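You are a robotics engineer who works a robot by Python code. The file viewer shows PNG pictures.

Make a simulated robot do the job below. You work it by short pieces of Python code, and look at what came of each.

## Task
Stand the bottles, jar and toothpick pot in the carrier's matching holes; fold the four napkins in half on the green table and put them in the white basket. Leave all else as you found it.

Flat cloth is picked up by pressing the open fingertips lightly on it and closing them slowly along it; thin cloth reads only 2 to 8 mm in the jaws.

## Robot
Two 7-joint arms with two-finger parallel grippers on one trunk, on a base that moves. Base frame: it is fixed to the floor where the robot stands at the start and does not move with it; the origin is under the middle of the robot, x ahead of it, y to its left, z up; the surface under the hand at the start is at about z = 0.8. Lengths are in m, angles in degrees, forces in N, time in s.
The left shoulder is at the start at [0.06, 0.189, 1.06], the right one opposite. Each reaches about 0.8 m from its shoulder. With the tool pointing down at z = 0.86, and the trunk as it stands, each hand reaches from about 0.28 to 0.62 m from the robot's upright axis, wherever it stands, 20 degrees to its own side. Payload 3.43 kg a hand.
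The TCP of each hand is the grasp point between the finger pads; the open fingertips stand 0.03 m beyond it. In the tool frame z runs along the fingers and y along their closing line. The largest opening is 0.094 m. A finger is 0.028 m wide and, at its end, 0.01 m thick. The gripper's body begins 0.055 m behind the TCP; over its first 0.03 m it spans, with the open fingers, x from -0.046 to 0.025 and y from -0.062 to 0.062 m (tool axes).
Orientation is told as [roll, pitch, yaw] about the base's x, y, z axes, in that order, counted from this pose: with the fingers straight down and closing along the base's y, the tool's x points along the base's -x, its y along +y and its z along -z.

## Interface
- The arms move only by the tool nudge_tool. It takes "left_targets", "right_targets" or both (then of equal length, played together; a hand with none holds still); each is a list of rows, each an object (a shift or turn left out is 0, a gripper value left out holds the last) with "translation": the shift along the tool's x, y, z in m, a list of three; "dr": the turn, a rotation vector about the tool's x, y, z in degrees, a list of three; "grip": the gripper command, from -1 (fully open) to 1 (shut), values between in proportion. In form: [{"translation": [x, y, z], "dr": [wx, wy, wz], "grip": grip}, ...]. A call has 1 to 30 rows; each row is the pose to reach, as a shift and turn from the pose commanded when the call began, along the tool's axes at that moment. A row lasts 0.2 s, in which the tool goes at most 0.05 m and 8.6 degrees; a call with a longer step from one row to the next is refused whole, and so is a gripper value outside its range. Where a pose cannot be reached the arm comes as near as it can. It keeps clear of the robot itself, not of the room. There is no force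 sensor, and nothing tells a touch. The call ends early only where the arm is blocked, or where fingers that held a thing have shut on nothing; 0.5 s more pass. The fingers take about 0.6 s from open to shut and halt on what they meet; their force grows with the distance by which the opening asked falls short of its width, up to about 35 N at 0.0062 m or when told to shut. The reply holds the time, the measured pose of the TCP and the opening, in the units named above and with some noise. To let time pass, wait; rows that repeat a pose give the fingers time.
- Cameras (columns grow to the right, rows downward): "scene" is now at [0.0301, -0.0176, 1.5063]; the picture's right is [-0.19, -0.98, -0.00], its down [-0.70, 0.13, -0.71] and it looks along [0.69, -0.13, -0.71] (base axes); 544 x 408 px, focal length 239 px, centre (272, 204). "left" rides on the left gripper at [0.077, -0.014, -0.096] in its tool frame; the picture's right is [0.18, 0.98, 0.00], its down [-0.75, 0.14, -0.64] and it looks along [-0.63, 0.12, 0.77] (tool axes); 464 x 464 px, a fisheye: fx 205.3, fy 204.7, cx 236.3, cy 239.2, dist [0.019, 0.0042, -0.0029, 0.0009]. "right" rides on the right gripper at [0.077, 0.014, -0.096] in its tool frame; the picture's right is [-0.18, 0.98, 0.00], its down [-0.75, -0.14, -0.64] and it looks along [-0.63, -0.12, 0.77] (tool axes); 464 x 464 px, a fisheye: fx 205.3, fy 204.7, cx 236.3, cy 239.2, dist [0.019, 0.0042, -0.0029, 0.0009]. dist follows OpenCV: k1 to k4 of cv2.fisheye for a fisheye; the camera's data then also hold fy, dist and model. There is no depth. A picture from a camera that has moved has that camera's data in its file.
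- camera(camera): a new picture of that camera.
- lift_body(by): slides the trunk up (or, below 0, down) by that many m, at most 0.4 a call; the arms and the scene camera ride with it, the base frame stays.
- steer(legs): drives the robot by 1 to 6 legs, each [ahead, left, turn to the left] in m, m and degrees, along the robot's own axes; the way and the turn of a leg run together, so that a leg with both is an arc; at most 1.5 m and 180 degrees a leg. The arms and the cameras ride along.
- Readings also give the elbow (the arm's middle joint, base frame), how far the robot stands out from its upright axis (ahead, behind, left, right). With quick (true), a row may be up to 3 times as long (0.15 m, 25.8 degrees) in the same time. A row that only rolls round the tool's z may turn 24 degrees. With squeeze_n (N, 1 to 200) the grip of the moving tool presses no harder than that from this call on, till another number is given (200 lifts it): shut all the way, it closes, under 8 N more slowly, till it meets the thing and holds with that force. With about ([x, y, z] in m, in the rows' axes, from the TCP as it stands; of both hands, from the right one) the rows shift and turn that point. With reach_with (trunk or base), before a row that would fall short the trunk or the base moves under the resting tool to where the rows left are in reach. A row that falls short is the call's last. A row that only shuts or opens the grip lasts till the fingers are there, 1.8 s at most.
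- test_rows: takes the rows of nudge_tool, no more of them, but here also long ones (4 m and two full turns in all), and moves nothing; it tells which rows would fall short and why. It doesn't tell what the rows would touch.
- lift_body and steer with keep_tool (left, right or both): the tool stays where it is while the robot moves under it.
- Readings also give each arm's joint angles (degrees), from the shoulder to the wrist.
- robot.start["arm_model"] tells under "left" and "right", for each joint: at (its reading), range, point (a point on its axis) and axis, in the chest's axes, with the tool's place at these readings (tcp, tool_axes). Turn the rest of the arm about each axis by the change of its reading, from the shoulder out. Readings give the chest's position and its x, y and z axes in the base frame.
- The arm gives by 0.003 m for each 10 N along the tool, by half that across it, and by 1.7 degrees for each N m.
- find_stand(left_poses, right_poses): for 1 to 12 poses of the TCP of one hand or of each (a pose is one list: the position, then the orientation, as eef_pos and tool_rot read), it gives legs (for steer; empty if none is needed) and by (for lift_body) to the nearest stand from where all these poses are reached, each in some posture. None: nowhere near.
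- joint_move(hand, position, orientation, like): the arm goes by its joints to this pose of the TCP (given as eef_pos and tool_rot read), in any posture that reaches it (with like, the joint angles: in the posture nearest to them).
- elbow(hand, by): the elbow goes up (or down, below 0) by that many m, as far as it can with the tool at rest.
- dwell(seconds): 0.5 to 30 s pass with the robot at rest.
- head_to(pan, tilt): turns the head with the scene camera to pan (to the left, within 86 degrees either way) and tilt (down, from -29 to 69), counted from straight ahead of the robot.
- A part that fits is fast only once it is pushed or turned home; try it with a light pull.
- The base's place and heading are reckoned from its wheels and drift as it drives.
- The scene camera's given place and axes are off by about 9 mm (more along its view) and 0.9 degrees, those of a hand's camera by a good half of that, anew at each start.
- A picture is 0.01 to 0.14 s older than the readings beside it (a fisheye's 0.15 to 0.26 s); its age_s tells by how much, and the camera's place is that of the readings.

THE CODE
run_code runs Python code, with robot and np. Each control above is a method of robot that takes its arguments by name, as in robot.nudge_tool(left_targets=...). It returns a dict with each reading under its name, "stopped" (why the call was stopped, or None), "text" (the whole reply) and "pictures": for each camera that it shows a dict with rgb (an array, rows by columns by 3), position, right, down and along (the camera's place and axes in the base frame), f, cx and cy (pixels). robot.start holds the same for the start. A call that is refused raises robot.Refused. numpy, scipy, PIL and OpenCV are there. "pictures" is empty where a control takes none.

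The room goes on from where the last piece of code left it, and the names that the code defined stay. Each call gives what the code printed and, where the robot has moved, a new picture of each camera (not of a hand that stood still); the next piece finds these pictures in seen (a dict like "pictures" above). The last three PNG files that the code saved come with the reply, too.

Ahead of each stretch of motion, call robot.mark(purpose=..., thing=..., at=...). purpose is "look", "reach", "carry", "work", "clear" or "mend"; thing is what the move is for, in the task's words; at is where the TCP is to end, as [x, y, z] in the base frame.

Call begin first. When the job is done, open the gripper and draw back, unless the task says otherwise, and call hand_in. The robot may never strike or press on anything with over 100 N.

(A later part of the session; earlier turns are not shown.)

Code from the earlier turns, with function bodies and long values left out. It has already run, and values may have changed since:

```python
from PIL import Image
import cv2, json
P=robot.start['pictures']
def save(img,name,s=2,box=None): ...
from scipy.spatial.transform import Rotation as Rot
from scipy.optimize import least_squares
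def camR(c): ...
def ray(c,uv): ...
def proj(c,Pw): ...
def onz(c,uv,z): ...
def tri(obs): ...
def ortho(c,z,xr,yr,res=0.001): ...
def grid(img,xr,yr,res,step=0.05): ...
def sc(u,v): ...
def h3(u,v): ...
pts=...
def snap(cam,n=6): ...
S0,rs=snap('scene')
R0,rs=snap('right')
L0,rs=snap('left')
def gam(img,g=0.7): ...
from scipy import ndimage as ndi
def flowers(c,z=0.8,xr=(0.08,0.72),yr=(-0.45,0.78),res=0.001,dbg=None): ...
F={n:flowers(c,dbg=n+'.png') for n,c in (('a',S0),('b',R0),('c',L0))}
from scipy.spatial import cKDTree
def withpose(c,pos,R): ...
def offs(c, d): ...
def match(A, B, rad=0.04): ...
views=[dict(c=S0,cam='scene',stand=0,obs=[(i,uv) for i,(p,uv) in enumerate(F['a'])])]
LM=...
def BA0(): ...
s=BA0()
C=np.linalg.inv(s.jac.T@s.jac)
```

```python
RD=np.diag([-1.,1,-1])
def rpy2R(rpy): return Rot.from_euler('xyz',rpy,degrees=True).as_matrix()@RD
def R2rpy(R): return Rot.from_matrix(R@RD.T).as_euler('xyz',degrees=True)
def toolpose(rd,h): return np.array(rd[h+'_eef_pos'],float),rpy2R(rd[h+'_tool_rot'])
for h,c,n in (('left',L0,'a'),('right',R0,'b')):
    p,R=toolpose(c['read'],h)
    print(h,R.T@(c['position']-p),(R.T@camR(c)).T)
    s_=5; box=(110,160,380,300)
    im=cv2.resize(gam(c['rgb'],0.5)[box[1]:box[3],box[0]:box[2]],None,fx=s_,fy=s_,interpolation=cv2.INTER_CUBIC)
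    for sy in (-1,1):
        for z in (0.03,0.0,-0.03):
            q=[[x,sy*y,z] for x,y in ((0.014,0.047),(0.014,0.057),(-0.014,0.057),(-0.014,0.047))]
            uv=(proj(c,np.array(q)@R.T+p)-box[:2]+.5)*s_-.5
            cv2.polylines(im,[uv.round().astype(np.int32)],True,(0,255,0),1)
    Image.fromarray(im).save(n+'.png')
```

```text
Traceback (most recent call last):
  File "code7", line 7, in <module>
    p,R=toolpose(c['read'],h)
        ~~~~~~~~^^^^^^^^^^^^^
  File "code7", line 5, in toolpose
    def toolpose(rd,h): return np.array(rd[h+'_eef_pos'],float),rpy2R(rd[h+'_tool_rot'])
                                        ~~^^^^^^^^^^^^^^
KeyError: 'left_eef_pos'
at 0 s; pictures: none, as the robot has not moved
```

```python
RD_=robot.start
for h,c,n in (('left',L0,'a'),('right',R0,'b')):
    p,R=toolpose(RD_,h)
    print(h,R.T@(c['position']-p),(R.T@camR(c)).T)
    s_=5; box=(110,160,380,300)
    im=cv2.resize(gam(c['rgb'],0.5)[box[1]:box[3],box[0]:box[2]],None,fx=s_,fy=s_,interpolation=cv2.INTER_CUBIC)
    for sy in (-1,1):
        for z in (0.03,0.0,-0.03):
            q=[[x,sy*y,z] for x,y in ((0.014,0.047),(0.014,0.057),(-0.014,0.057),(-0.014,0.047))]
            uv=(proj(c,np.array(q)@R.T+p)-box[:2]+.5)*s_-.5
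            cv2.polylines(im,[uv.round().astype(np.int32)],True,(0,255,0),1)
    Image.fromarray(im).save(n+'.png')
```

```text
left [ 0.077  -0.014  -0.0958] [[ 0.1834  0.983   0.0008]
 [-0.7541  0.1412 -0.6415]
 [-0.6307  0.117   0.7672]]
right [ 0.0772  0.0144 -0.0957] [[-0.184   0.9829  0.0006]
 [-0.7543 -0.1409 -0.6413]
 [-0.6303 -0.1184  0.7673]]
at 0 s; pictures: a.png, b.png
```

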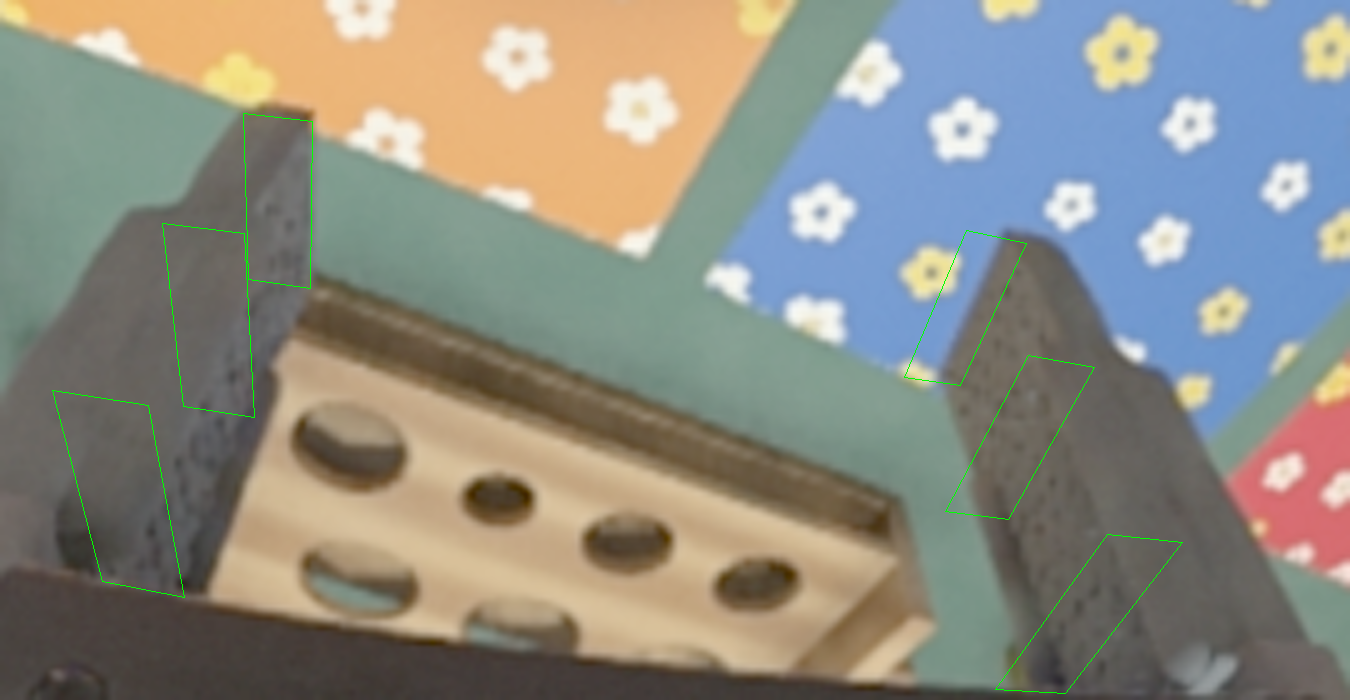

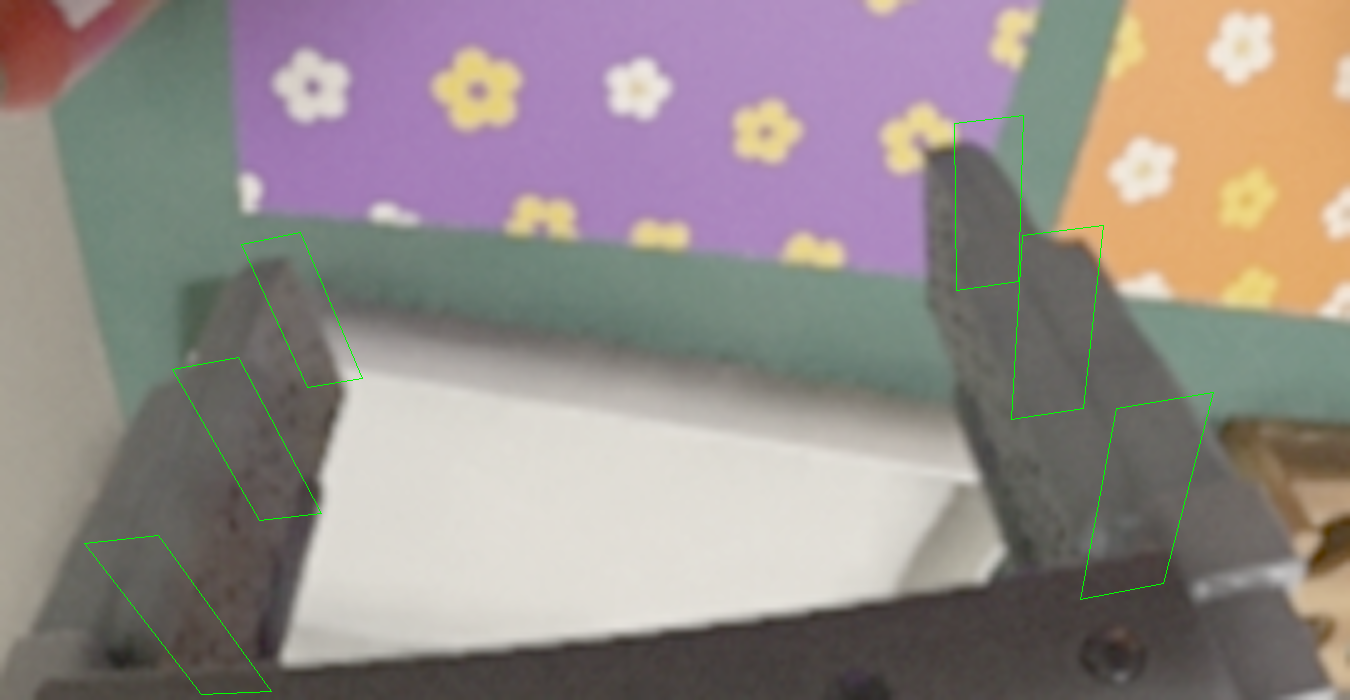

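```python
def f5(u,v): return (110+(u+.5)/5-.5,160+(v+.5)/5-.5)
TIP=np.array([[0.014,-0.047,0.03],[-0.014,-0.047,0.03],[0.014,0.047,0.03],[-0.014,0.047,0.03]])
TIPUV={'left':np.array([f5(314,111),f5(311,285),f5(1004,231),f5(944,378)]),'right':np.array([f5(288,258),f5(345,394),f5(925,150),f5(929,305)])}
# told camera in the tool frame
def mk(rt,dn,al): 
    u,s,vt=np.linalg.svd(np.array([rt,dn,al]).T); return u@vt
CT={'left':withpose(L0,[0.077,-0.0142,-0.0958],mk([0.1837,0.983,0.0],[-0.7542,0.141,-0.6414],[-0.6305,0.1177,0.7672])),
    'right':withpose(R0,[0.077,0.0142,-0.0958],mk([-0.1837,0.983,0.0],[-0.7542,-0.141,-0.6414],[-0.6305,-0.1177,0.7672]))}
MOUNT={}
for h in CT:
    def r(d): return np.r_[((proj(offs(CT[h],d),TIP)-TIPUV[h])/0.6).ravel(),d[:3]/0.004,d[3:]/0.007]
    q=least_squares(r,np.zeros(6)); MOUNT[h]=q.x; print(h,q.x[:3],np.degrees(q.x[3:]),q.fun[:8]*.6)
def BA1():
    n=len(LM)
    def res(x):
        z=x[0]; L=np.c_[x[31:].reshape(-1,2),np.full(n,z)]; r=[[(z-0.8)/0.02]]
        for k,v in enumerate(views):
            d=x[1+6*k:7+6*k]; c=offs(v['c'],d)
            if k>0:
                e=x[13+6*k:19+6*k]; c=offs(c,e); r+= [e[:3]/0.002,e[3:]/0.005,((proj(offs(CT[v['cam']],d),TIP)-TIPUV[v['cam']])/0.6).ravel()]
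            ii=[i for i,_ in v['obs']]; uv=np.array([u for _,u in v['obs']])
            r.append(((proj(c,L[ii])-uv)/0.1).ravel())
            s=(0.006,0.012) if v['cam']=='scene' else (0.004,0.007)
            r.append(d[:3]/s[0]); r.append(d[3:]/s[1])
        return np.concatenate(r)
    return least_squares(res,np.r_[0.8,np.zeros(30),LM.ravel()],loss='soft_l1')
s=BA1(); print(s.x[:31]); C=np.linalg.inv(s.jac.T@s.jac); print(np.sqrt(np.diag(C))[:31])
ZT=s.x[0]; LM=s.x[31:].reshape(-1,2)
S0c=offs(S0,s.x[1:7]); L0c=offs(offs(L0,s.x[7:13]),s.x[19:25]); R0c=offs(offs(R0,s.x[13:19]),s.x[25:31])
# table edge
e1=onz(L0c,h3(1370,698),ZT); e2=onz(R0c,h3(326,128),ZT); print(e1,e2,np.degrees(np.arctan2(e1[0]-e2[0],e1[1]-e2[1])),np.linalg.norm(e1-e2))
for k,o in pts.items(): 
    print(k,[onz({id(P['scene']):S0c,id(P['left']):L0c,id(P['right']):R0c}[id(c)],uv,ZT)[:2] for c,uv in o])
```

```text
left [-0.0026 -0.001   0.0084] [-0.0877 -0.1752 -0.0228] [ 0.157  -0.2287  0.344   0.4492  0.5668 -0.7607 -1.1828  0.5897]
right [ 0.0029 -0.003  -0.0037] [-0.0241  0.1698  0.1279] [-0.4281 -0.598   0.709   0.3732 -0.1024 -0.5215 -0.0725  0.7616]
[ 0.8005 -0.0055 -0.0028  0.0057  0.013   0.0039 -0.0277 -0.0032 -0.0021  0.0082 -0.0091  0.0017 -0.0027  0.0016 -0.0032 -0.0042 -0.0016  0.01
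  0.0057 -0.      0.0002  0.001  -0.0032  0.0023 -0.0024 -0.0007 -0.0005 -0.0017 -0.      0.0012  0.0033]
[0.0033 0.0025 0.0022 0.0043 0.0021 0.0039 0.0036 0.0008 0.0009 0.0008 0.0058 0.0047 0.0041 0.0009 0.0007 0.0009 0.0041 0.0055 0.0046 0.0019 0.0016
 0.0019 0.0056 0.0047 0.0044 0.0021 0.0016 0.002  0.004  0.0048 0.0049]
[0.4335 0.7843 0.8005] [ 0.0994 -0.3959  0.8005] 15.804362622899625 1.2265836652427822
orFR [array([ 0.4605, -0.1285]), array([ 0.442 , -0.1222]), array([ 0.46  , -0.1273])]
orFL [array([0.524 , 0.1133]), array([0.5257, 0.1207]), array([0.5234, 0.1152])]
orNL [array([0.2822, 0.1757]), array([0.283 , 0.1777])]
orNR [array([ 0.2187, -0.0646]), array([ 0.2193, -0.0637])]
puNL [array([ 0.2135, -0.0883]), array([ 0.2141, -0.0867])]
puFL [array([ 0.4522, -0.162 ]), array([ 0.4524, -0.1625])]
puFR [array([ 0.3773, -0.4035]), array([ 0.3778, -0.4028])]
blNR [array([0.2915, 0.2089]), array([0.2921, 0.211 ])]
blFR [array([0.5307, 0.136 ]), array([0.5293, 0.1375]), array([0.5324, 0.1379])]
at 0 s; pictures: none, as the robot has not moved
```

```python
TH=np.radians(-15.8); RT=Rot.from_euler('z',TH).as_matrix()   # table axes in base
def toT(p): return np.asarray(p)@RT
def fromT(p): return np.asarray(p)@RT.T
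def camT(c): return withpose(c,toT(c['position']),RT.T@camR(c))
S0t,L0t,R0t=camT(S0c),camT(L0c),camT(R0c)
def z10(box): return lambda u,v:(box[0]+(u+.5)/10-.5,box[1]+(v+.5)/10-.5)
ra=z10((344,225)); sb=z10((230,180)); rc=z10((80,125))
print('red2 cap',tri([(R0t,rc(188,552)),(S0t,sc(1301,457))]))
print('red1 base front',onz(S0t,sb(374,527),ZT),'pot base front',onz(S0t,sb(430,325),ZT))
print('hole jar',tri([(S0t,sc(650,235)),(L0t,f5(349,445)),(R0t,ra(335,440))]))
print('hole B3',tri([(S0t,sc(641,172)),(L0t,f5(359,580))]))
for n,a,b in (('pot',f5(498,500),ra(490,442)),('r1',f5(627,542),ra(622,442)),('r2',f5(756,585),ra(751,440))): print(n,tri([(L0t,a),(R0t,b)]))
print('Y1 base',onz(R0t,ra(1075,205),ZT),onz(S0t,sc(245,275),ZT))
print('Y2 base',onz(R0t,ra(990,380),ZT),onz(S0t,sc(266,205),ZT))
print('Y3 base',onz(S0t,sc(372,142),ZT))
for z in (0.95,0.97,0.99): print(z,'Y3 cap',onz(R0t,ra(1100,870),z),'Y2 cap',onz(R0t,ra(1195,722),z))
for z in (0.86,0.88,0.90,0.92): print(z,'jar lid',onz(R0t,ra(838,768),z),'pot',onz(S0t,sb(425,158),z),'red1',onz(S0t,sb(376,285),z))
xr=(0.15,0.85); yr=(-0.45,0.95)
Image.fromarray(grid(ortho(S0t,ZT,xr,yr,0.001),xr,yr,0.001,0.05)).save('a.png')
Image.fromarray(grid(ortho(L0t,ZT,xr,yr,0.001),xr,yr,0.001,0.05)).save('b.png')
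```

```text
red2 cap (array([ 0.3775, -0.3093,  0.9168]), [0.6, 0.2])
red1 base front [0.6026 0.0586 0.8005] pot base front [0.7095 0.0483 0.8005]
hole jar (array([0.5658, 0.1791, 0.8475]), [0.4, 0.4, 0.3])
hole B3 (array([0.6468, 0.2056, 0.8415]), [0.2, 0.3])
pot (array([0.5693, 0.2394, 0.8442]), [0.0, 0.0])
r1 (array([0.5694, 0.2938, 0.8438]), [0.2, 0.2])
r2 (array([0.5686, 0.353 , 0.8448]), [0.1, 0.1])
Y1 base [0.5105 0.5414 0.8005] [0.5155 0.5433 0.8005]
Y2 base [0.5883 0.5752 0.8005] [0.5975 0.5668 0.8005]
Y3 base [0.6927 0.5032 0.8005]
0.95 Y3 cap [0.6827 0.6275 0.95  ] Y2 cap [0.589  0.5519 0.95  ]
0.97 Y3 cap [0.6319 0.5231 0.97  ] Y2 cap [0.5505 0.4574 0.97  ]
0.99 Y3 cap [0.5812 0.4187 0.99  ] Y2 cap [0.5121 0.3629 0.99  ]
0.86 jar lid [0.73   0.5745 0.86  ] pot [0.7445 0.0553 0.86  ] red1 [0.6711 0.0664 0.86  ]
0.88 jar lid [0.6941 0.5132 0.88  ] pot [0.7226 0.0535 0.88  ] red1 [0.6515 0.0643 0.88  ]
0.9 jar lid [0.6583 0.4519 0.9   ] pot [0.7007 0.0517 0.9   ] red1 [0.6319 0.0621 0.9   ]
0.92 jar lid [0.6225 0.3906 0.92  ] pot [0.6788 0.0499 0.92  ] red1 [0.6123 0.06   0.92  ]
at 0 s; pictures: a.png, b.png
```

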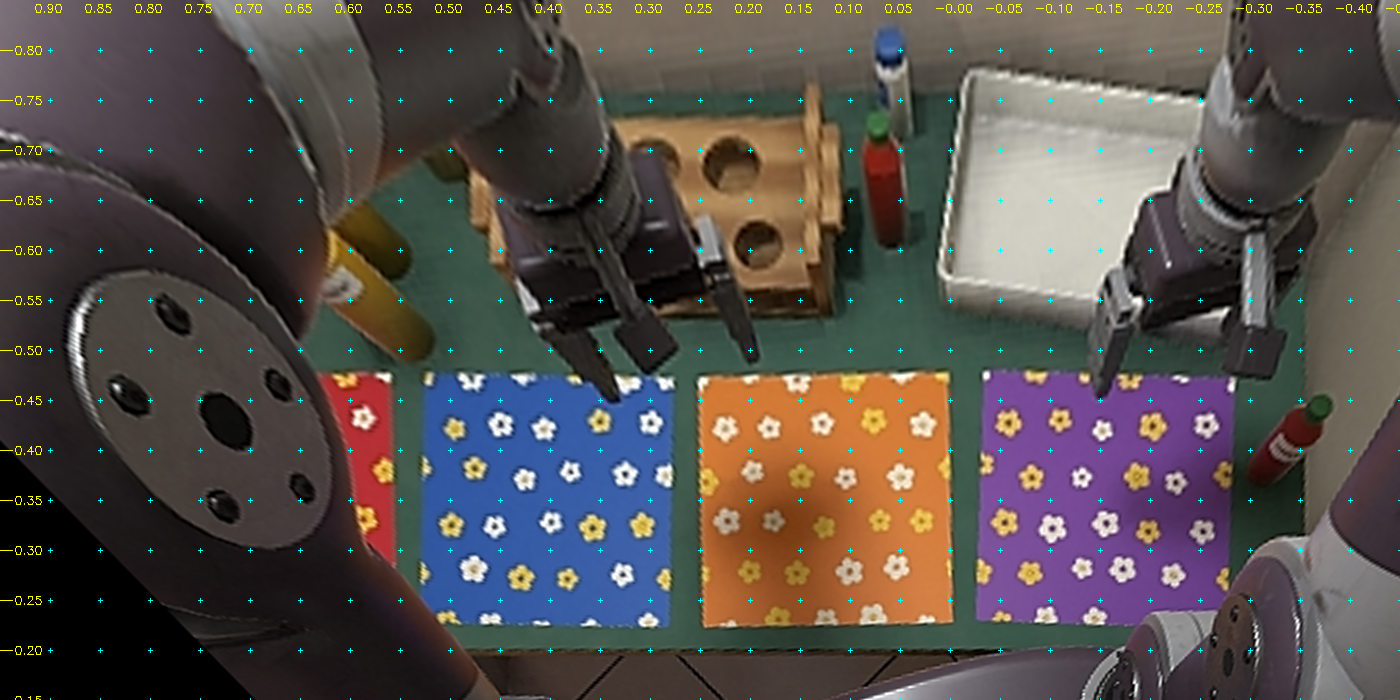

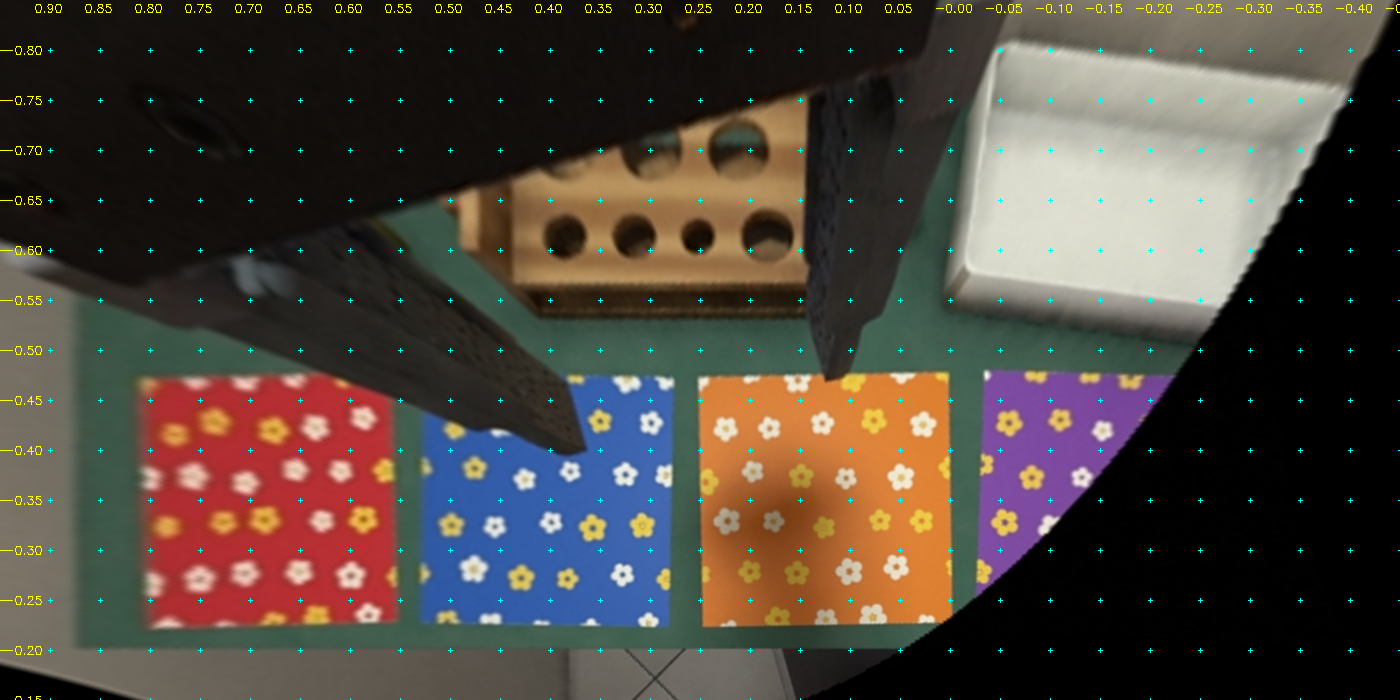

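```python
AM=robot.start['arm_model']
def fk(h,q):
    m=AM[h]; T=np.eye(4); pts_=[]
    for i in range(7):
        a=np.array(m['axis'][i]); a=a/np.linalg.norm(a); p=np.array(m['point'][i])
        R=Rot.from_rotvec(a*np.radians(q[i]-m['at'][i])).as_matrix(); M=np.eye(4); M[:3,:3]=R; M[:3,3]=p-R@p
        pts_.append(T[:3,:3]@p+T[:3,3]); T=T@M
    return T[:3,:3]@np.array(m['tcp'])+T[:3,3],T[:3,:3]@np.array(m['tool_axes']).T,np.array(pts_)
def toolR(az,tilt,roll=0):
    # fingers lean 'tilt' deg from straight down toward azimuth az; closing line level
    return Rot.from_euler('z',az,degrees=True).as_matrix()@Rot.from_euler('y',-tilt,degrees=True).as_matrix()@RD@Rot.from_euler('z',roll,degrees=True).as_matrix()
def ik(h,p,R,q0=None):
    m=AM[h]; lo,hi=np.array(m['range']).T; q0=np.clip(m['at'] if q0 is None else q0,lo+1,hi-1)
    def r(q):
        a,B,_=fk(h,q); return np.r_[(a-p)*1000,np.degrees(Rot.from_matrix(B@R.T).as_rotvec())*3,(q-q0)*0.002]
    s=least_squares(r,q0,bounds=(lo,hi),max_nfev=60); return s.x,np.linalg.norm(s.fun[:6])
def chk(h,stand,P,az,tilt,roll=0,name='',zc=1.06):
    q,e=ik(h,np.array(P)-[stand[0],stand[1],zc],toolR(az,tilt,roll)); print(name,h,P,az,tilt,'err %.1f'%e,q.round(0))
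st=(0,0.28)
for t in (30,40):
    chk('left',st,(0.515,0.543,0.91),10,t,name='Y1'); chk('left',st,(0.685,0.63,0.91),14,t,name='Y3'); chk('left',st,(0.70,0.52,0.865),0,t,name='jar')
    chk('left',st,(0.647,0.2056,0.92),-15,t,name='B3'); chk('left',st,(0.647,0.2056,1.0),-15,t,name='B3up');chk('left',st,(0.647,0.278,1.0),-5,t,name='B2up'); chk('left',st,(0.569,0.179,0.875),-15,t,name='jarhole')
    chk('right',st,(0.723,0.053,0.865),0,t,name='pot'); chk('right',st,(0.3775,-0.309,0.88),-80,t,name='red2'); chk('right',st,(0.569,0.353,0.89),10,t,name='h4')
```

```text
Y1 left (0.515, 0.543, 0.91) 10 30 err 0.0 [  9.  17.  29. 101. -12.   3.  13.]
Y3 left (0.685, 0.63, 0.91) 14 30 err 0.0 [14. 59.  1. 59.  0. 31. -1.]
jar left (0.7, 0.52, 0.865) 0 30 err 0.0 [  5.  62.   3.  59.   6.  25. -10.]
B3 left (0.647, 0.2056, 0.92) -15 30 err 0.0 [-26.  58.   1.  59. -10.  32.  18.]
B3up left (0.647, 0.2056, 1.0) -15 30 err 0.0 [-26.  54.  -3.  56.  -8.  43.  15.]
B2up left (0.647, 0.278, 1.0) -5 30 err 0.0 [-21.  47.   1.  65. -12.  39.  23.]
jarhole left (0.569, 0.179, 0.875) -15 30 err 0.0 [-33.  46.  16.  72. -28.  19.  42.]
pot right (0.723, 0.053, 0.865) 0 30 err 0.0 [ 4. 70. -1. 51.  4. 31. -7.]
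red2 right (0.3775, -0.309, 0.88) -80 30 err 0.0 [ 45.  27.  35.  80. -52.  21.  82.]
h4 right (0.569, 0.353, 0.89) 10 30 err 0.0 [-31.  40.  20.  74. -31.  20.  47.]
Y1 left (0.515, 0.543, 0.91) 10 40 err 0.0 [  9.  18.  28. 110.   3. -15.  -2.]
Y3 left (0.685, 0.63, 0.91) 14 40 err 0.0 [15. 53.  7. 69.  1. 12. -2.]
jar left (0.7, 0.52, 0.865) 0 40 err 0.0 [  6.  52.  19.  61.  24.   9. -28.]
B3 left (0.647, 0.2056, 0.92) -15 40 err 0.0 [-26.  50.  11.  66. -28.  16.  36.]
B3up left (0.647, 0.2056, 1.0) -15 40 err 0.0 [-26.  46.   4.  67. -18.  25.  25.]
B2up left (0.647, 0.278, 1.0) -5 40 err 0.0 [-21.  39.   9.  73. -28.  23.  39.]
jarhole left (0.569, 0.179, 0.875) -15 40 err 0.0 [-34.  33.  42.  62. -66.  13.  80.]
pot right (0.723, 0.053, 0.865) 0 40 err 0.0 [  4.  62.   5.  61.  13.  12. -16.]
red2 right (0.3775, -0.309, 0.88) -80 40 err 0.0 [ 42.  10.  70.  57. -69.  25.  97.]
h4 right (0.569, 0.353, 0.89) 10 40 err 0.0 [-32.  50.  -2.  96.  83. -14. -65.]
at 0 s; pictures: none, as the robot has not moved
```

```python
LAST={k:v for k,v in robot.start.items() if k not in('pictures','text','arm_model')}
def upd(r,show=False):
    global LAST
    LAST={**LAST,**{k:v for k,v in r.items() if k not in('pictures','text')}}
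    if r.get('stopped'): print('STOPPED:',r['stopped'])
    if show: print(r['text'])
    return r
def leg_to(xy,hd):
    x,y,h=LAST['robot x, y, heading']; d=np.array(xy[:2])-[x,y]; t=np.radians(hd-h)
    a=np.radians(h)+t/2; Rm=np.array([[np.cos(a),np.sin(a)],[-np.sin(a),np.cos(a)]])
    v=Rm@d/(np.sinc(t/2/np.pi)); return [float(v[0]),float(v[1]),float(hd-h)]
tgt=fromT([0,0.28,0]); leg=leg_to(tgt,-15.8); print(leg)
robot.mark(purpose='reach',thing='bottles and carrier',at=[float(a) for a in fromT([0.40,0.37,1.025])])
r=upd(robot.steer(legs=[leg]),True)
```

```text
[0.03867214873061378, 0.28123971878857956, -15.5]
clock: 2.4
left_eef_pos: [0.4881, 0.247, 1.0248]
left_tool_rot: [0.0, 0.3, -16.1]
left_width: 0.0939
left_joint angles: [-16.3, 10.7, 7.7, 106.0, 0.1, 55.7, 16.2]
left_elbow: [0.283, 0.3771, 1.356]
right_eef_pos: [0.3155, -0.0651, 1.0043]
right_tool_rot: [-0.2, 0.4, -15.9]
right_width: 0.0939
right_joint angles: [14.7, -3.6, 12.9, 123.8, -0.4, 47.2, -14.7]
right_elbow: [0.1258, 0.049, 1.369]
trunk travel left (down, up): [-0.632, 0.358]
robot x, y, heading: [0.0775, 0.2744, -16.1]
stands out: [0.45, 0.23, 0.27, 0.32]
chest position: [0.079, 0.2723, 1.0594]
chest axes: [[0.9607, -0.2776, -0.001], [0.2776, 0.9607, -0.0003], [0.001, 0.0, 1.0]]
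head pan, tilt: [-10.9, 45.1]
at 2 s; pictures: scene, right, left
```

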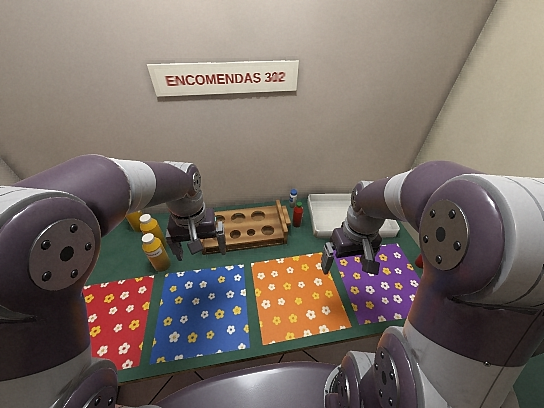

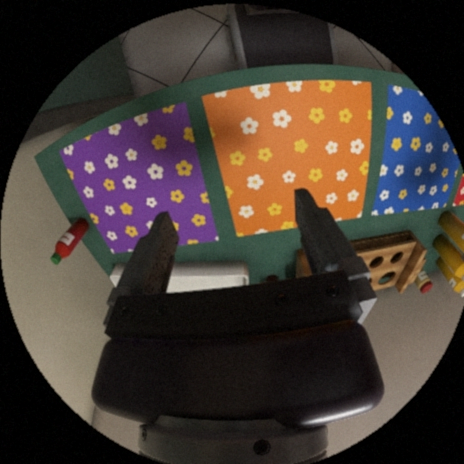

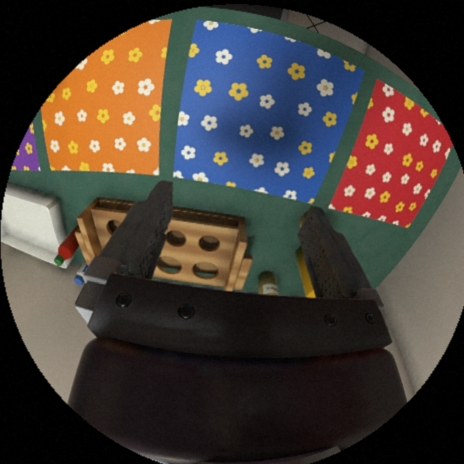

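```python
from scipy.sparse import lil_matrix
LMW=toT(np.c_[LM,np.zeros(len(LM))])[:,:2]
G=dict(z=ZT,mount={'scene':s.x[1:7].copy(),'left':s.x[7:13].copy(),'right':s.x[13:19].copy()},stand={0:np.zeros(3),1:np.zeros(3)},piv={0:np.zeros(2),1:np.array([0,0.28])})
V=[dict(c=camT(v['c']),cam=v['cam'],stand=0,obs=v['obs'],e=np.zeros(6),name=v['cam']+'0') for v in views]
STAND=1
def st_apply(k,p,R,d=None):
    d=G['stand'][k] if d is None else d; Rz=Rot.from_euler('z',d[2]).as_matrix(); pv=np.r_[G['piv'][k],0]
    return Rz@(p-pv)+pv+[d[0],d[1],0],Rz@R
def st_inv(k,p,R):
    d=G['stand'][k]; Rz=Rot.from_euler('z',d[2]).as_matrix(); pv=np.r_[G['piv'][k],0]
    return Rz.T@(p-pv-[d[0],d[1],0])+pv,Rz.T@R
def vcam(v,mount=None,st=None,e=None):
    c=v['c']; p,R=st_apply(v['stand'],c['position'],camR(c),st)
    return offs(offs(withpose(c,p,R),G['mount'][v['cam']] if mount is None else mount),v['e'] if e is None else e)
WXR=(0.2,0.5); WYR=(-0.32,0.85)
def addview(c,name,rad=0.03,grow=True,dbg=None):
    global LMW
    v=dict(c=camT(c),cam=c['cam'],stand=STAND,obs=[],e=np.zeros(6),name=name)
    f=flowers(vcam(v),G['z'],WXR,WYR,dbg=dbg)
    if len(f)>=3:
        A=np.array([p[:2] for p,_ in f]); idx,Q=match(A,LMW,rad)
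        for j,i in enumerate(idx):
            if i<0 and grow and (idx>=0).sum()>10 and np.linalg.norm(LMW-Q[j],axis=1).min()>0.025: LMW=np.vstack([LMW,Q[j]]); i=len(LMW)-1
            if i>=0: v['obs'].append((i,f[j][1]))
    print(name,'flowers',len(f),'used',len(v['obs'])); V.append(v); return v
CAMS=['scene','left','right']
def BA(verbose=True):
    global LMW
    sts=[k for k in G['stand'] if k>0]; nv=len(V); n=len(LMW)
    o1=19; o2=o1+3*len(sts); o3=o2+6*nv
    x0=np.r_[G['z'],np.concatenate([G['mount'][k] for k in CAMS]),np.concatenate([G['stand'][k] for k in sts]),np.concatenate([v['e'] for v in V]),LMW.ravel()]
    def res(x,sp=None):
        r=[]; row=0
        def add(a,cols,lm=None):
            nonlocal row
            if sp is not None:
                for j in range(len(a)):
                    sp.append(list(cols)+([o3+2*lm[j//2],o3+2*lm[j//2]+1] if lm is not None else []))
            r.append(a)
        z=x[0]; L=np.c_[x[o3:].reshape(-1,2),np.full(n,z)]; add(np.array([(z-0.8)/0.02]),[0])
        for k,cn in enumerate(CAMS):
            d=x[1+6*k:7+6*k]; cols=range(1+6*k,7+6*k); s=(0.006,0.014) if k==0 else (0.004,0.007)
            add(np.r_[d[:3]/s[0],d[3:]/s[1]],cols)
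            if k: add(((proj(offs(CT[cn],d),TIP)-TIPUV[cn])/0.6).ravel(),cols)
        for j,k in enumerate(sts): add(x[o1+3*j:o1+3*j+3]/[0.02,0.02,0.03],range(o1+3*j,o1+3*j+3))
        for j,v in enumerate(V):
            k=CAMS.index(v['cam']); e=x[o2+6*j:o2+6*j+6]; ce=list(range(o2+6*j,o2+6*j+6)); cs=[]; st=np.zeros(3)
            if v['stand']>0: a=o1+3*sts.index(v['stand']); st=x[a:a+3]; cs=list(range(a,a+3))
            s=(0.001,0.003) if k==0 else (0.002,0.005)
            add(np.r_[e[:3]/s[0],e[3:]/s[1]],ce)
            if v['obs']:
                ii=[i for i,_ in v['obs']]; uv=np.array([u for _,u in v['obs']])
                add(((proj(vcam(v,x[1+6*k:7+6*k],st,e),L[ii])-uv)/0.12).ravel(),[0]+ce+cs+list(range(1+6*k,7+6*k)),ii)
        return np.concatenate(r)
    sp=[]; res(x0,sp); J=lil_matrix((len(sp),len(x0)),dtype=int)
    for i,cc in enumerate(sp): J[i,cc]=1
    from scipy.optimize._numdiff import approx_derivative,group_columns
    J=J.tocsr(); grp=group_columns(J); x=x0
    for it in range(8):
        f=res(x); A=approx_derivative(res,x,method='2-point',abs_step=1e-6,sparsity=(J,grp)).toarray()
        w=1/np.sqrt(1+(f/2)**2); H=A.T@(A*w[:,None]); dx=-np.linalg.solve(H+1e-6*np.eye(len(x)),A.T@(w*f)); x=x+dx
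        if np.abs(dx).max()<2e-5: break
    G['z']=x[0]
    for k,cn in enumerate(CAMS): G['mount'][cn]=x[1+6*k:7+6*k]
    for j,k in enumerate(sts): G['stand'][k]=x[o1+3*j:o1+3*j+3]
    for j,v in enumerate(V): v['e']=x[o2+6*j:o2+6*j+6]
    LMW=x[o3:].reshape(-1,2)
    if verbose:
        print('z %.4f +- %.4f'%(G['z'],np.sqrt(np.linalg.inv(H)[0,0])),'rms',np.sqrt(np.mean(res(x)**2)).round(2),'stands',G['stand'])
S1,_=snap('scene'); L1,_=snap('left'); R1,_=snap('right')
vS1=addview(S1,'S1'); vL1=addview(L1,'L1'); vR1=addview(R1,'R1'); BA()
for v in V: print(v['name'],v['e'][:3]*1000,np.degrees(v['e'][3:]))
print(G['mount'])
save(gam(S1['rgb']),'a.png',7,(120,175,320,285))
save(gam(L1['rgb']),'b.png',5,(40,180,340,320))
save(gam(R1['rgb']),'c.png',3)
```

```text
S1 flowers 56 used 56
L1 flowers 52 used 52
R1 flowers 47 used 47
z 0.8008 +- 0.0022 rms 0.48 stands {0: array([0., 0., 0.]), 1: array([-0.0027, -0.0006,  0.0077])}
scene0 [ 0.104  -0.3482 -0.2078] [ 0.0104  0.0037 -0.0161]
left0 [0.2254 0.7273 0.56  ] [-0.1396  0.077  -0.1026]
right0 [-0.1431 -0.4733 -1.2236] [0.0482 0.0095 0.1329]
S1 [-0.1826  0.2541  0.3748] [ 0.0176 -0.0033 -0.0342]
L1 [-0.4368  0.6345  0.4978] [-0.1433  0.1618 -0.0815]
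R1 [-0.5998 -1.3384 -0.4561] [-0.0083  0.1499  0.1683]
{'scene': array([-0.003 , -0.0034,  0.0066,  0.0115,  0.0001, -0.026 ]), 'left': array([-0.0037, -0.0022,  0.0084, -0.0096,  0.0045, -0.0022]), 'right': array([ 0.0012, -0.0033, -0.0042, -0.0027,  0.0126,  0.0073])}
at 2 s; pictures: a.png, b.png, c.png
```

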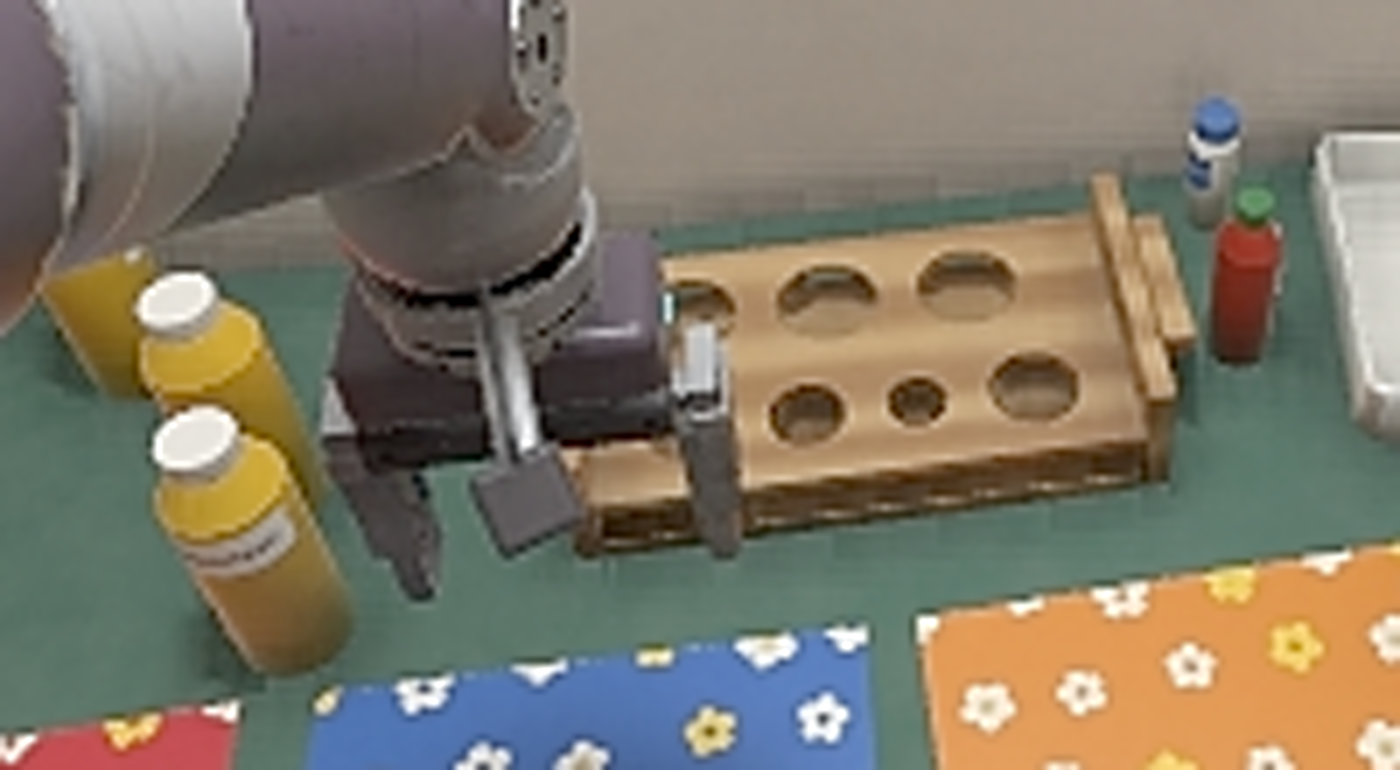

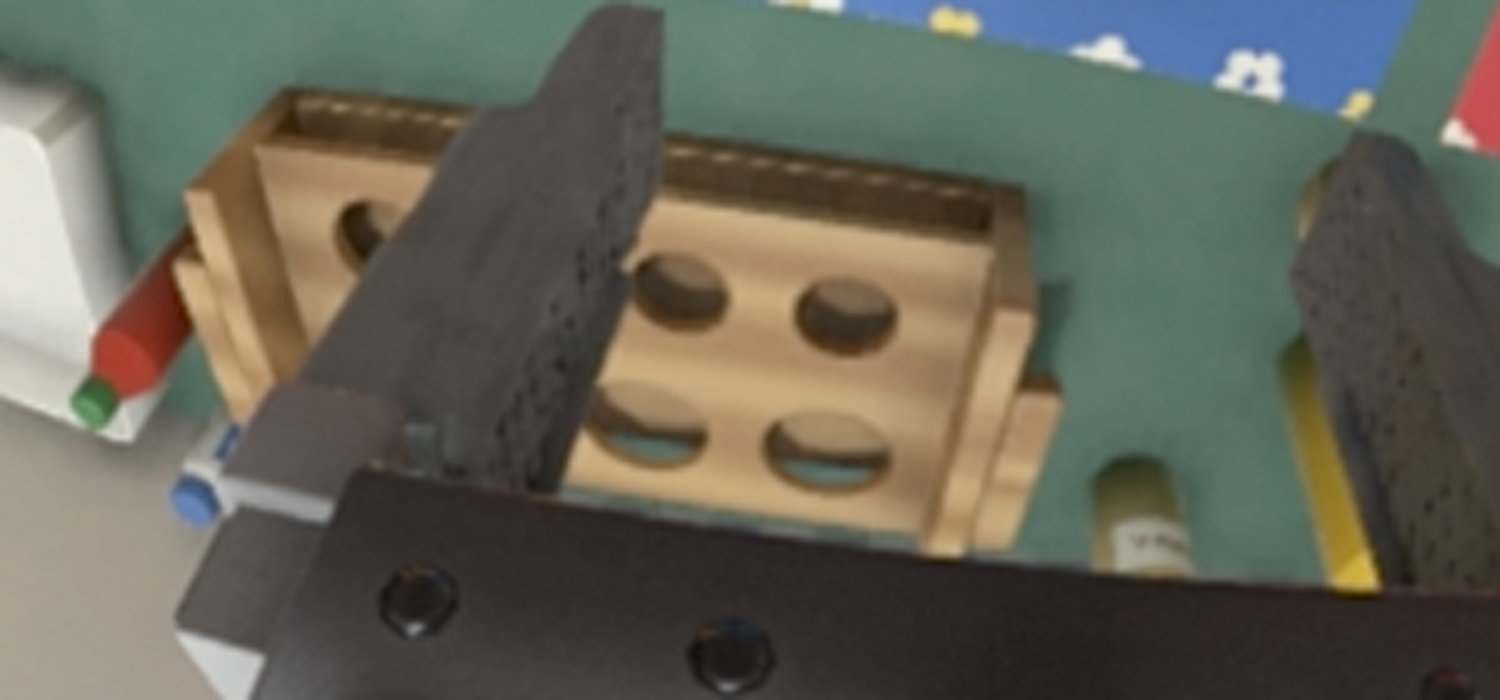

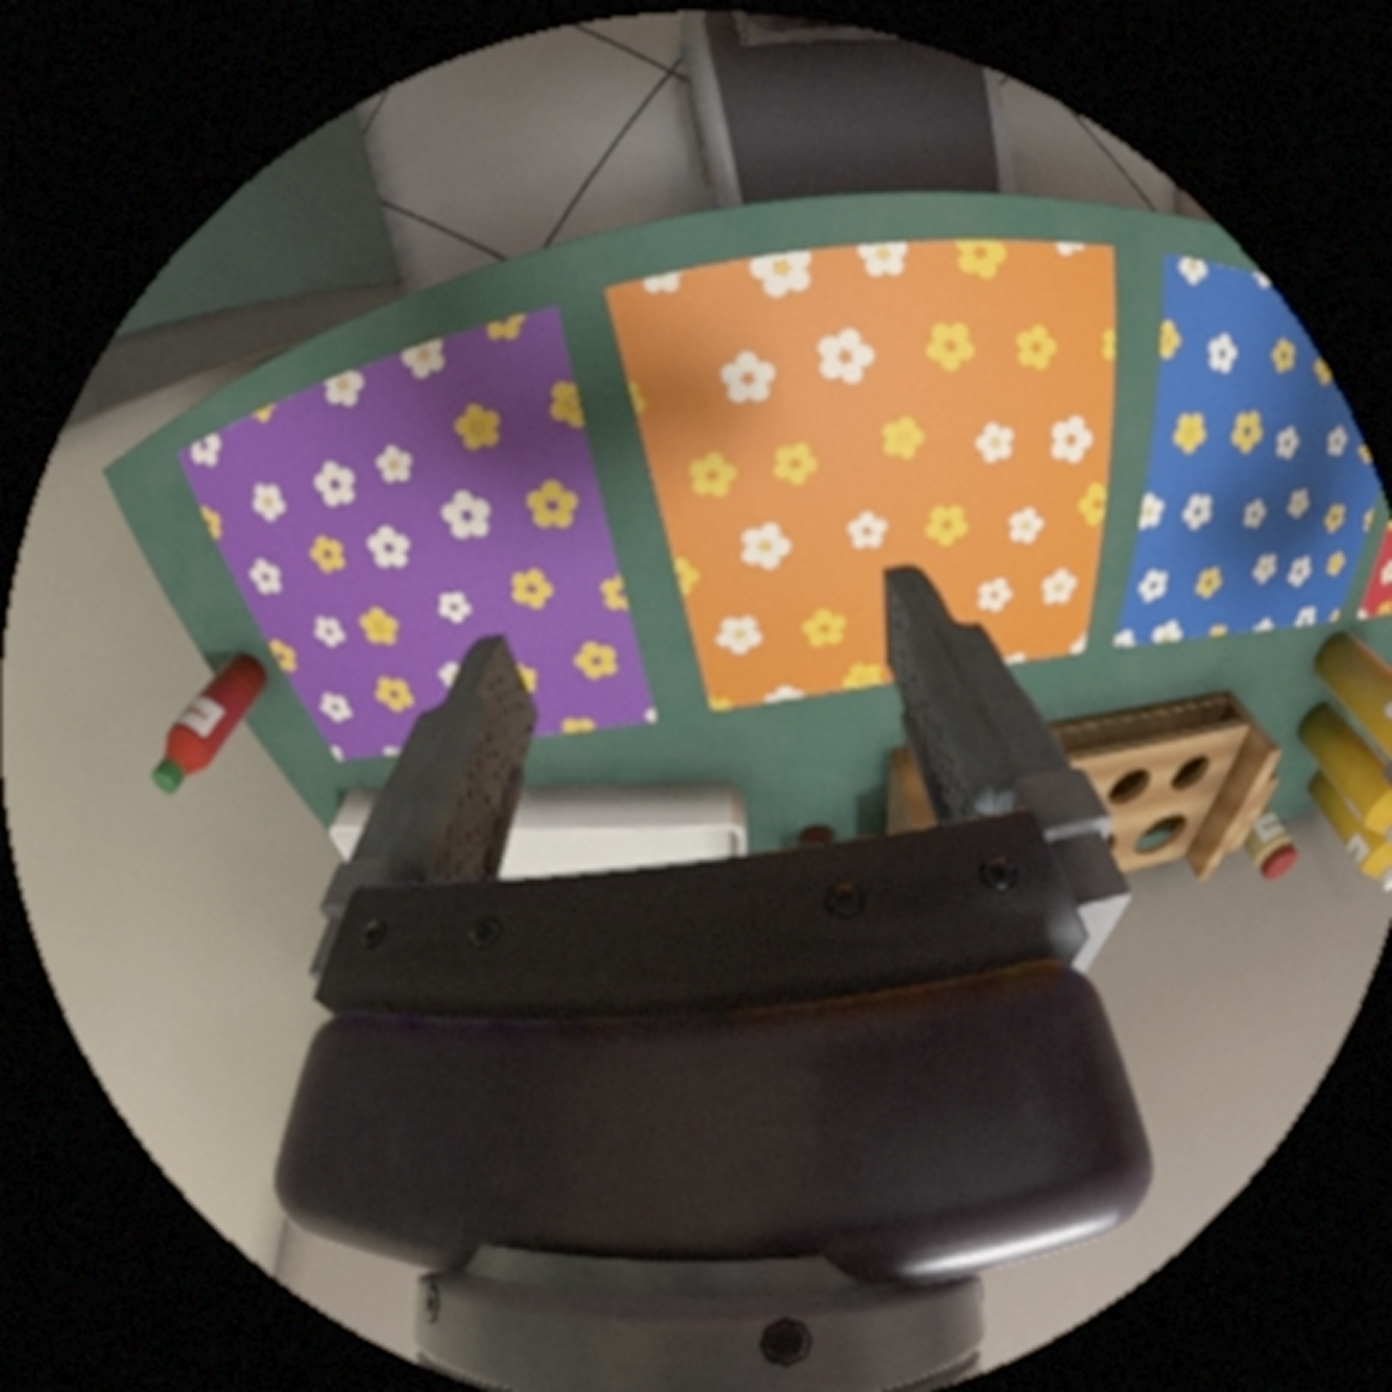

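```python
def VC(n): return vcam([v for v in V if v['name']==n][-1])
def zz(box,s): return lambda u,v:(box[0]+(u+.5)/s-.5,box[1]+(v+.5)/s-.5)
s1=zz((120,175),7); l1=zz((40,180),5)
print('plate corner FL',tri([(VC('L1'),l1(992,243)),(VC('right0'),ra(908,327)),(VC('left0'),f5(895,556))]))
print('plate corner FR',tri([(VC('L1'),l1(257,146)),(VC('right0'),ra(240,312)),(VC('S1'),s1(1146,438))]))
print('wall top FR',tri([(VC('L1'),l1(190,192)),(VC('S1'),s1(1174,398))]))
print('Y1 cap',onz(VC('S1'),s1(195,438),0.95),'Y2 cap',tri([(VC('S1'),s1(177,298)),(VC('right0'),ra(1195,722))]))
print('red1 cap',tri([(VC('S1'),s1(1255,199)),(VC('scene0'),sb(376,285)),(VC('L1'),l1(90,407))]))
print('pot cap',tri([(VC('S1'),s1(1216,113)),(VC('scene0'),sb(425,158)),(VC('L1'),l1(190,503))]))
print('jar lid',tri([(VC('right0'),ra(838,768)),(VC('R1'),h3(1280,862))]))
print('red2 cap',tri([(VC('right0'),rc(188,552)),(VC('scene0'),sc(1301,457)),(VC('R1'),h3(166,780))]))
xr=(0.51,0.71); yr=(0.12,0.42); ims=[]
for n in ('scene0','left0','right0','S1','L1','R1'):
    ims.append(grid(gam(ortho(VC(n),0.845,xr,yr,0.0005)),xr,yr,0.0005,0.05))
Image.fromarray(np.vstack([np.hstack(ims[i:i+2]) for i in (0,2,4)])).save('a.png')
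```

```text
plate corner FL (array([0.5293, 0.3987, 0.8421]), [0.4, 0.3, 0.6])
plate corner FR (array([0.5309, 0.1308, 0.8429]), [0.2, 0.2, 0.2])
wall top FR (array([0.5315, 0.1187, 0.8718]), [0.7, 0.4])
Y1 cap [0.5096 0.5381 0.95  ] Y2 cap (array([0.5925, 0.5616, 0.9488]), [0.0, 0.0])
red1 cap (array([0.6164, 0.0606, 0.9136]), [0.2, 0.4, 1.1])
pot cap (array([0.7159, 0.0538, 0.884 ]), [0.4, 0.3, 1.0])
jar lid (array([0.6886, 0.5048, 0.8834]), [0.1, 0.1])
red2 cap (array([ 0.3801, -0.3115,  0.9115]), [0.8, 0.3, 0.2])
at 2 s; pictures: a.png
```

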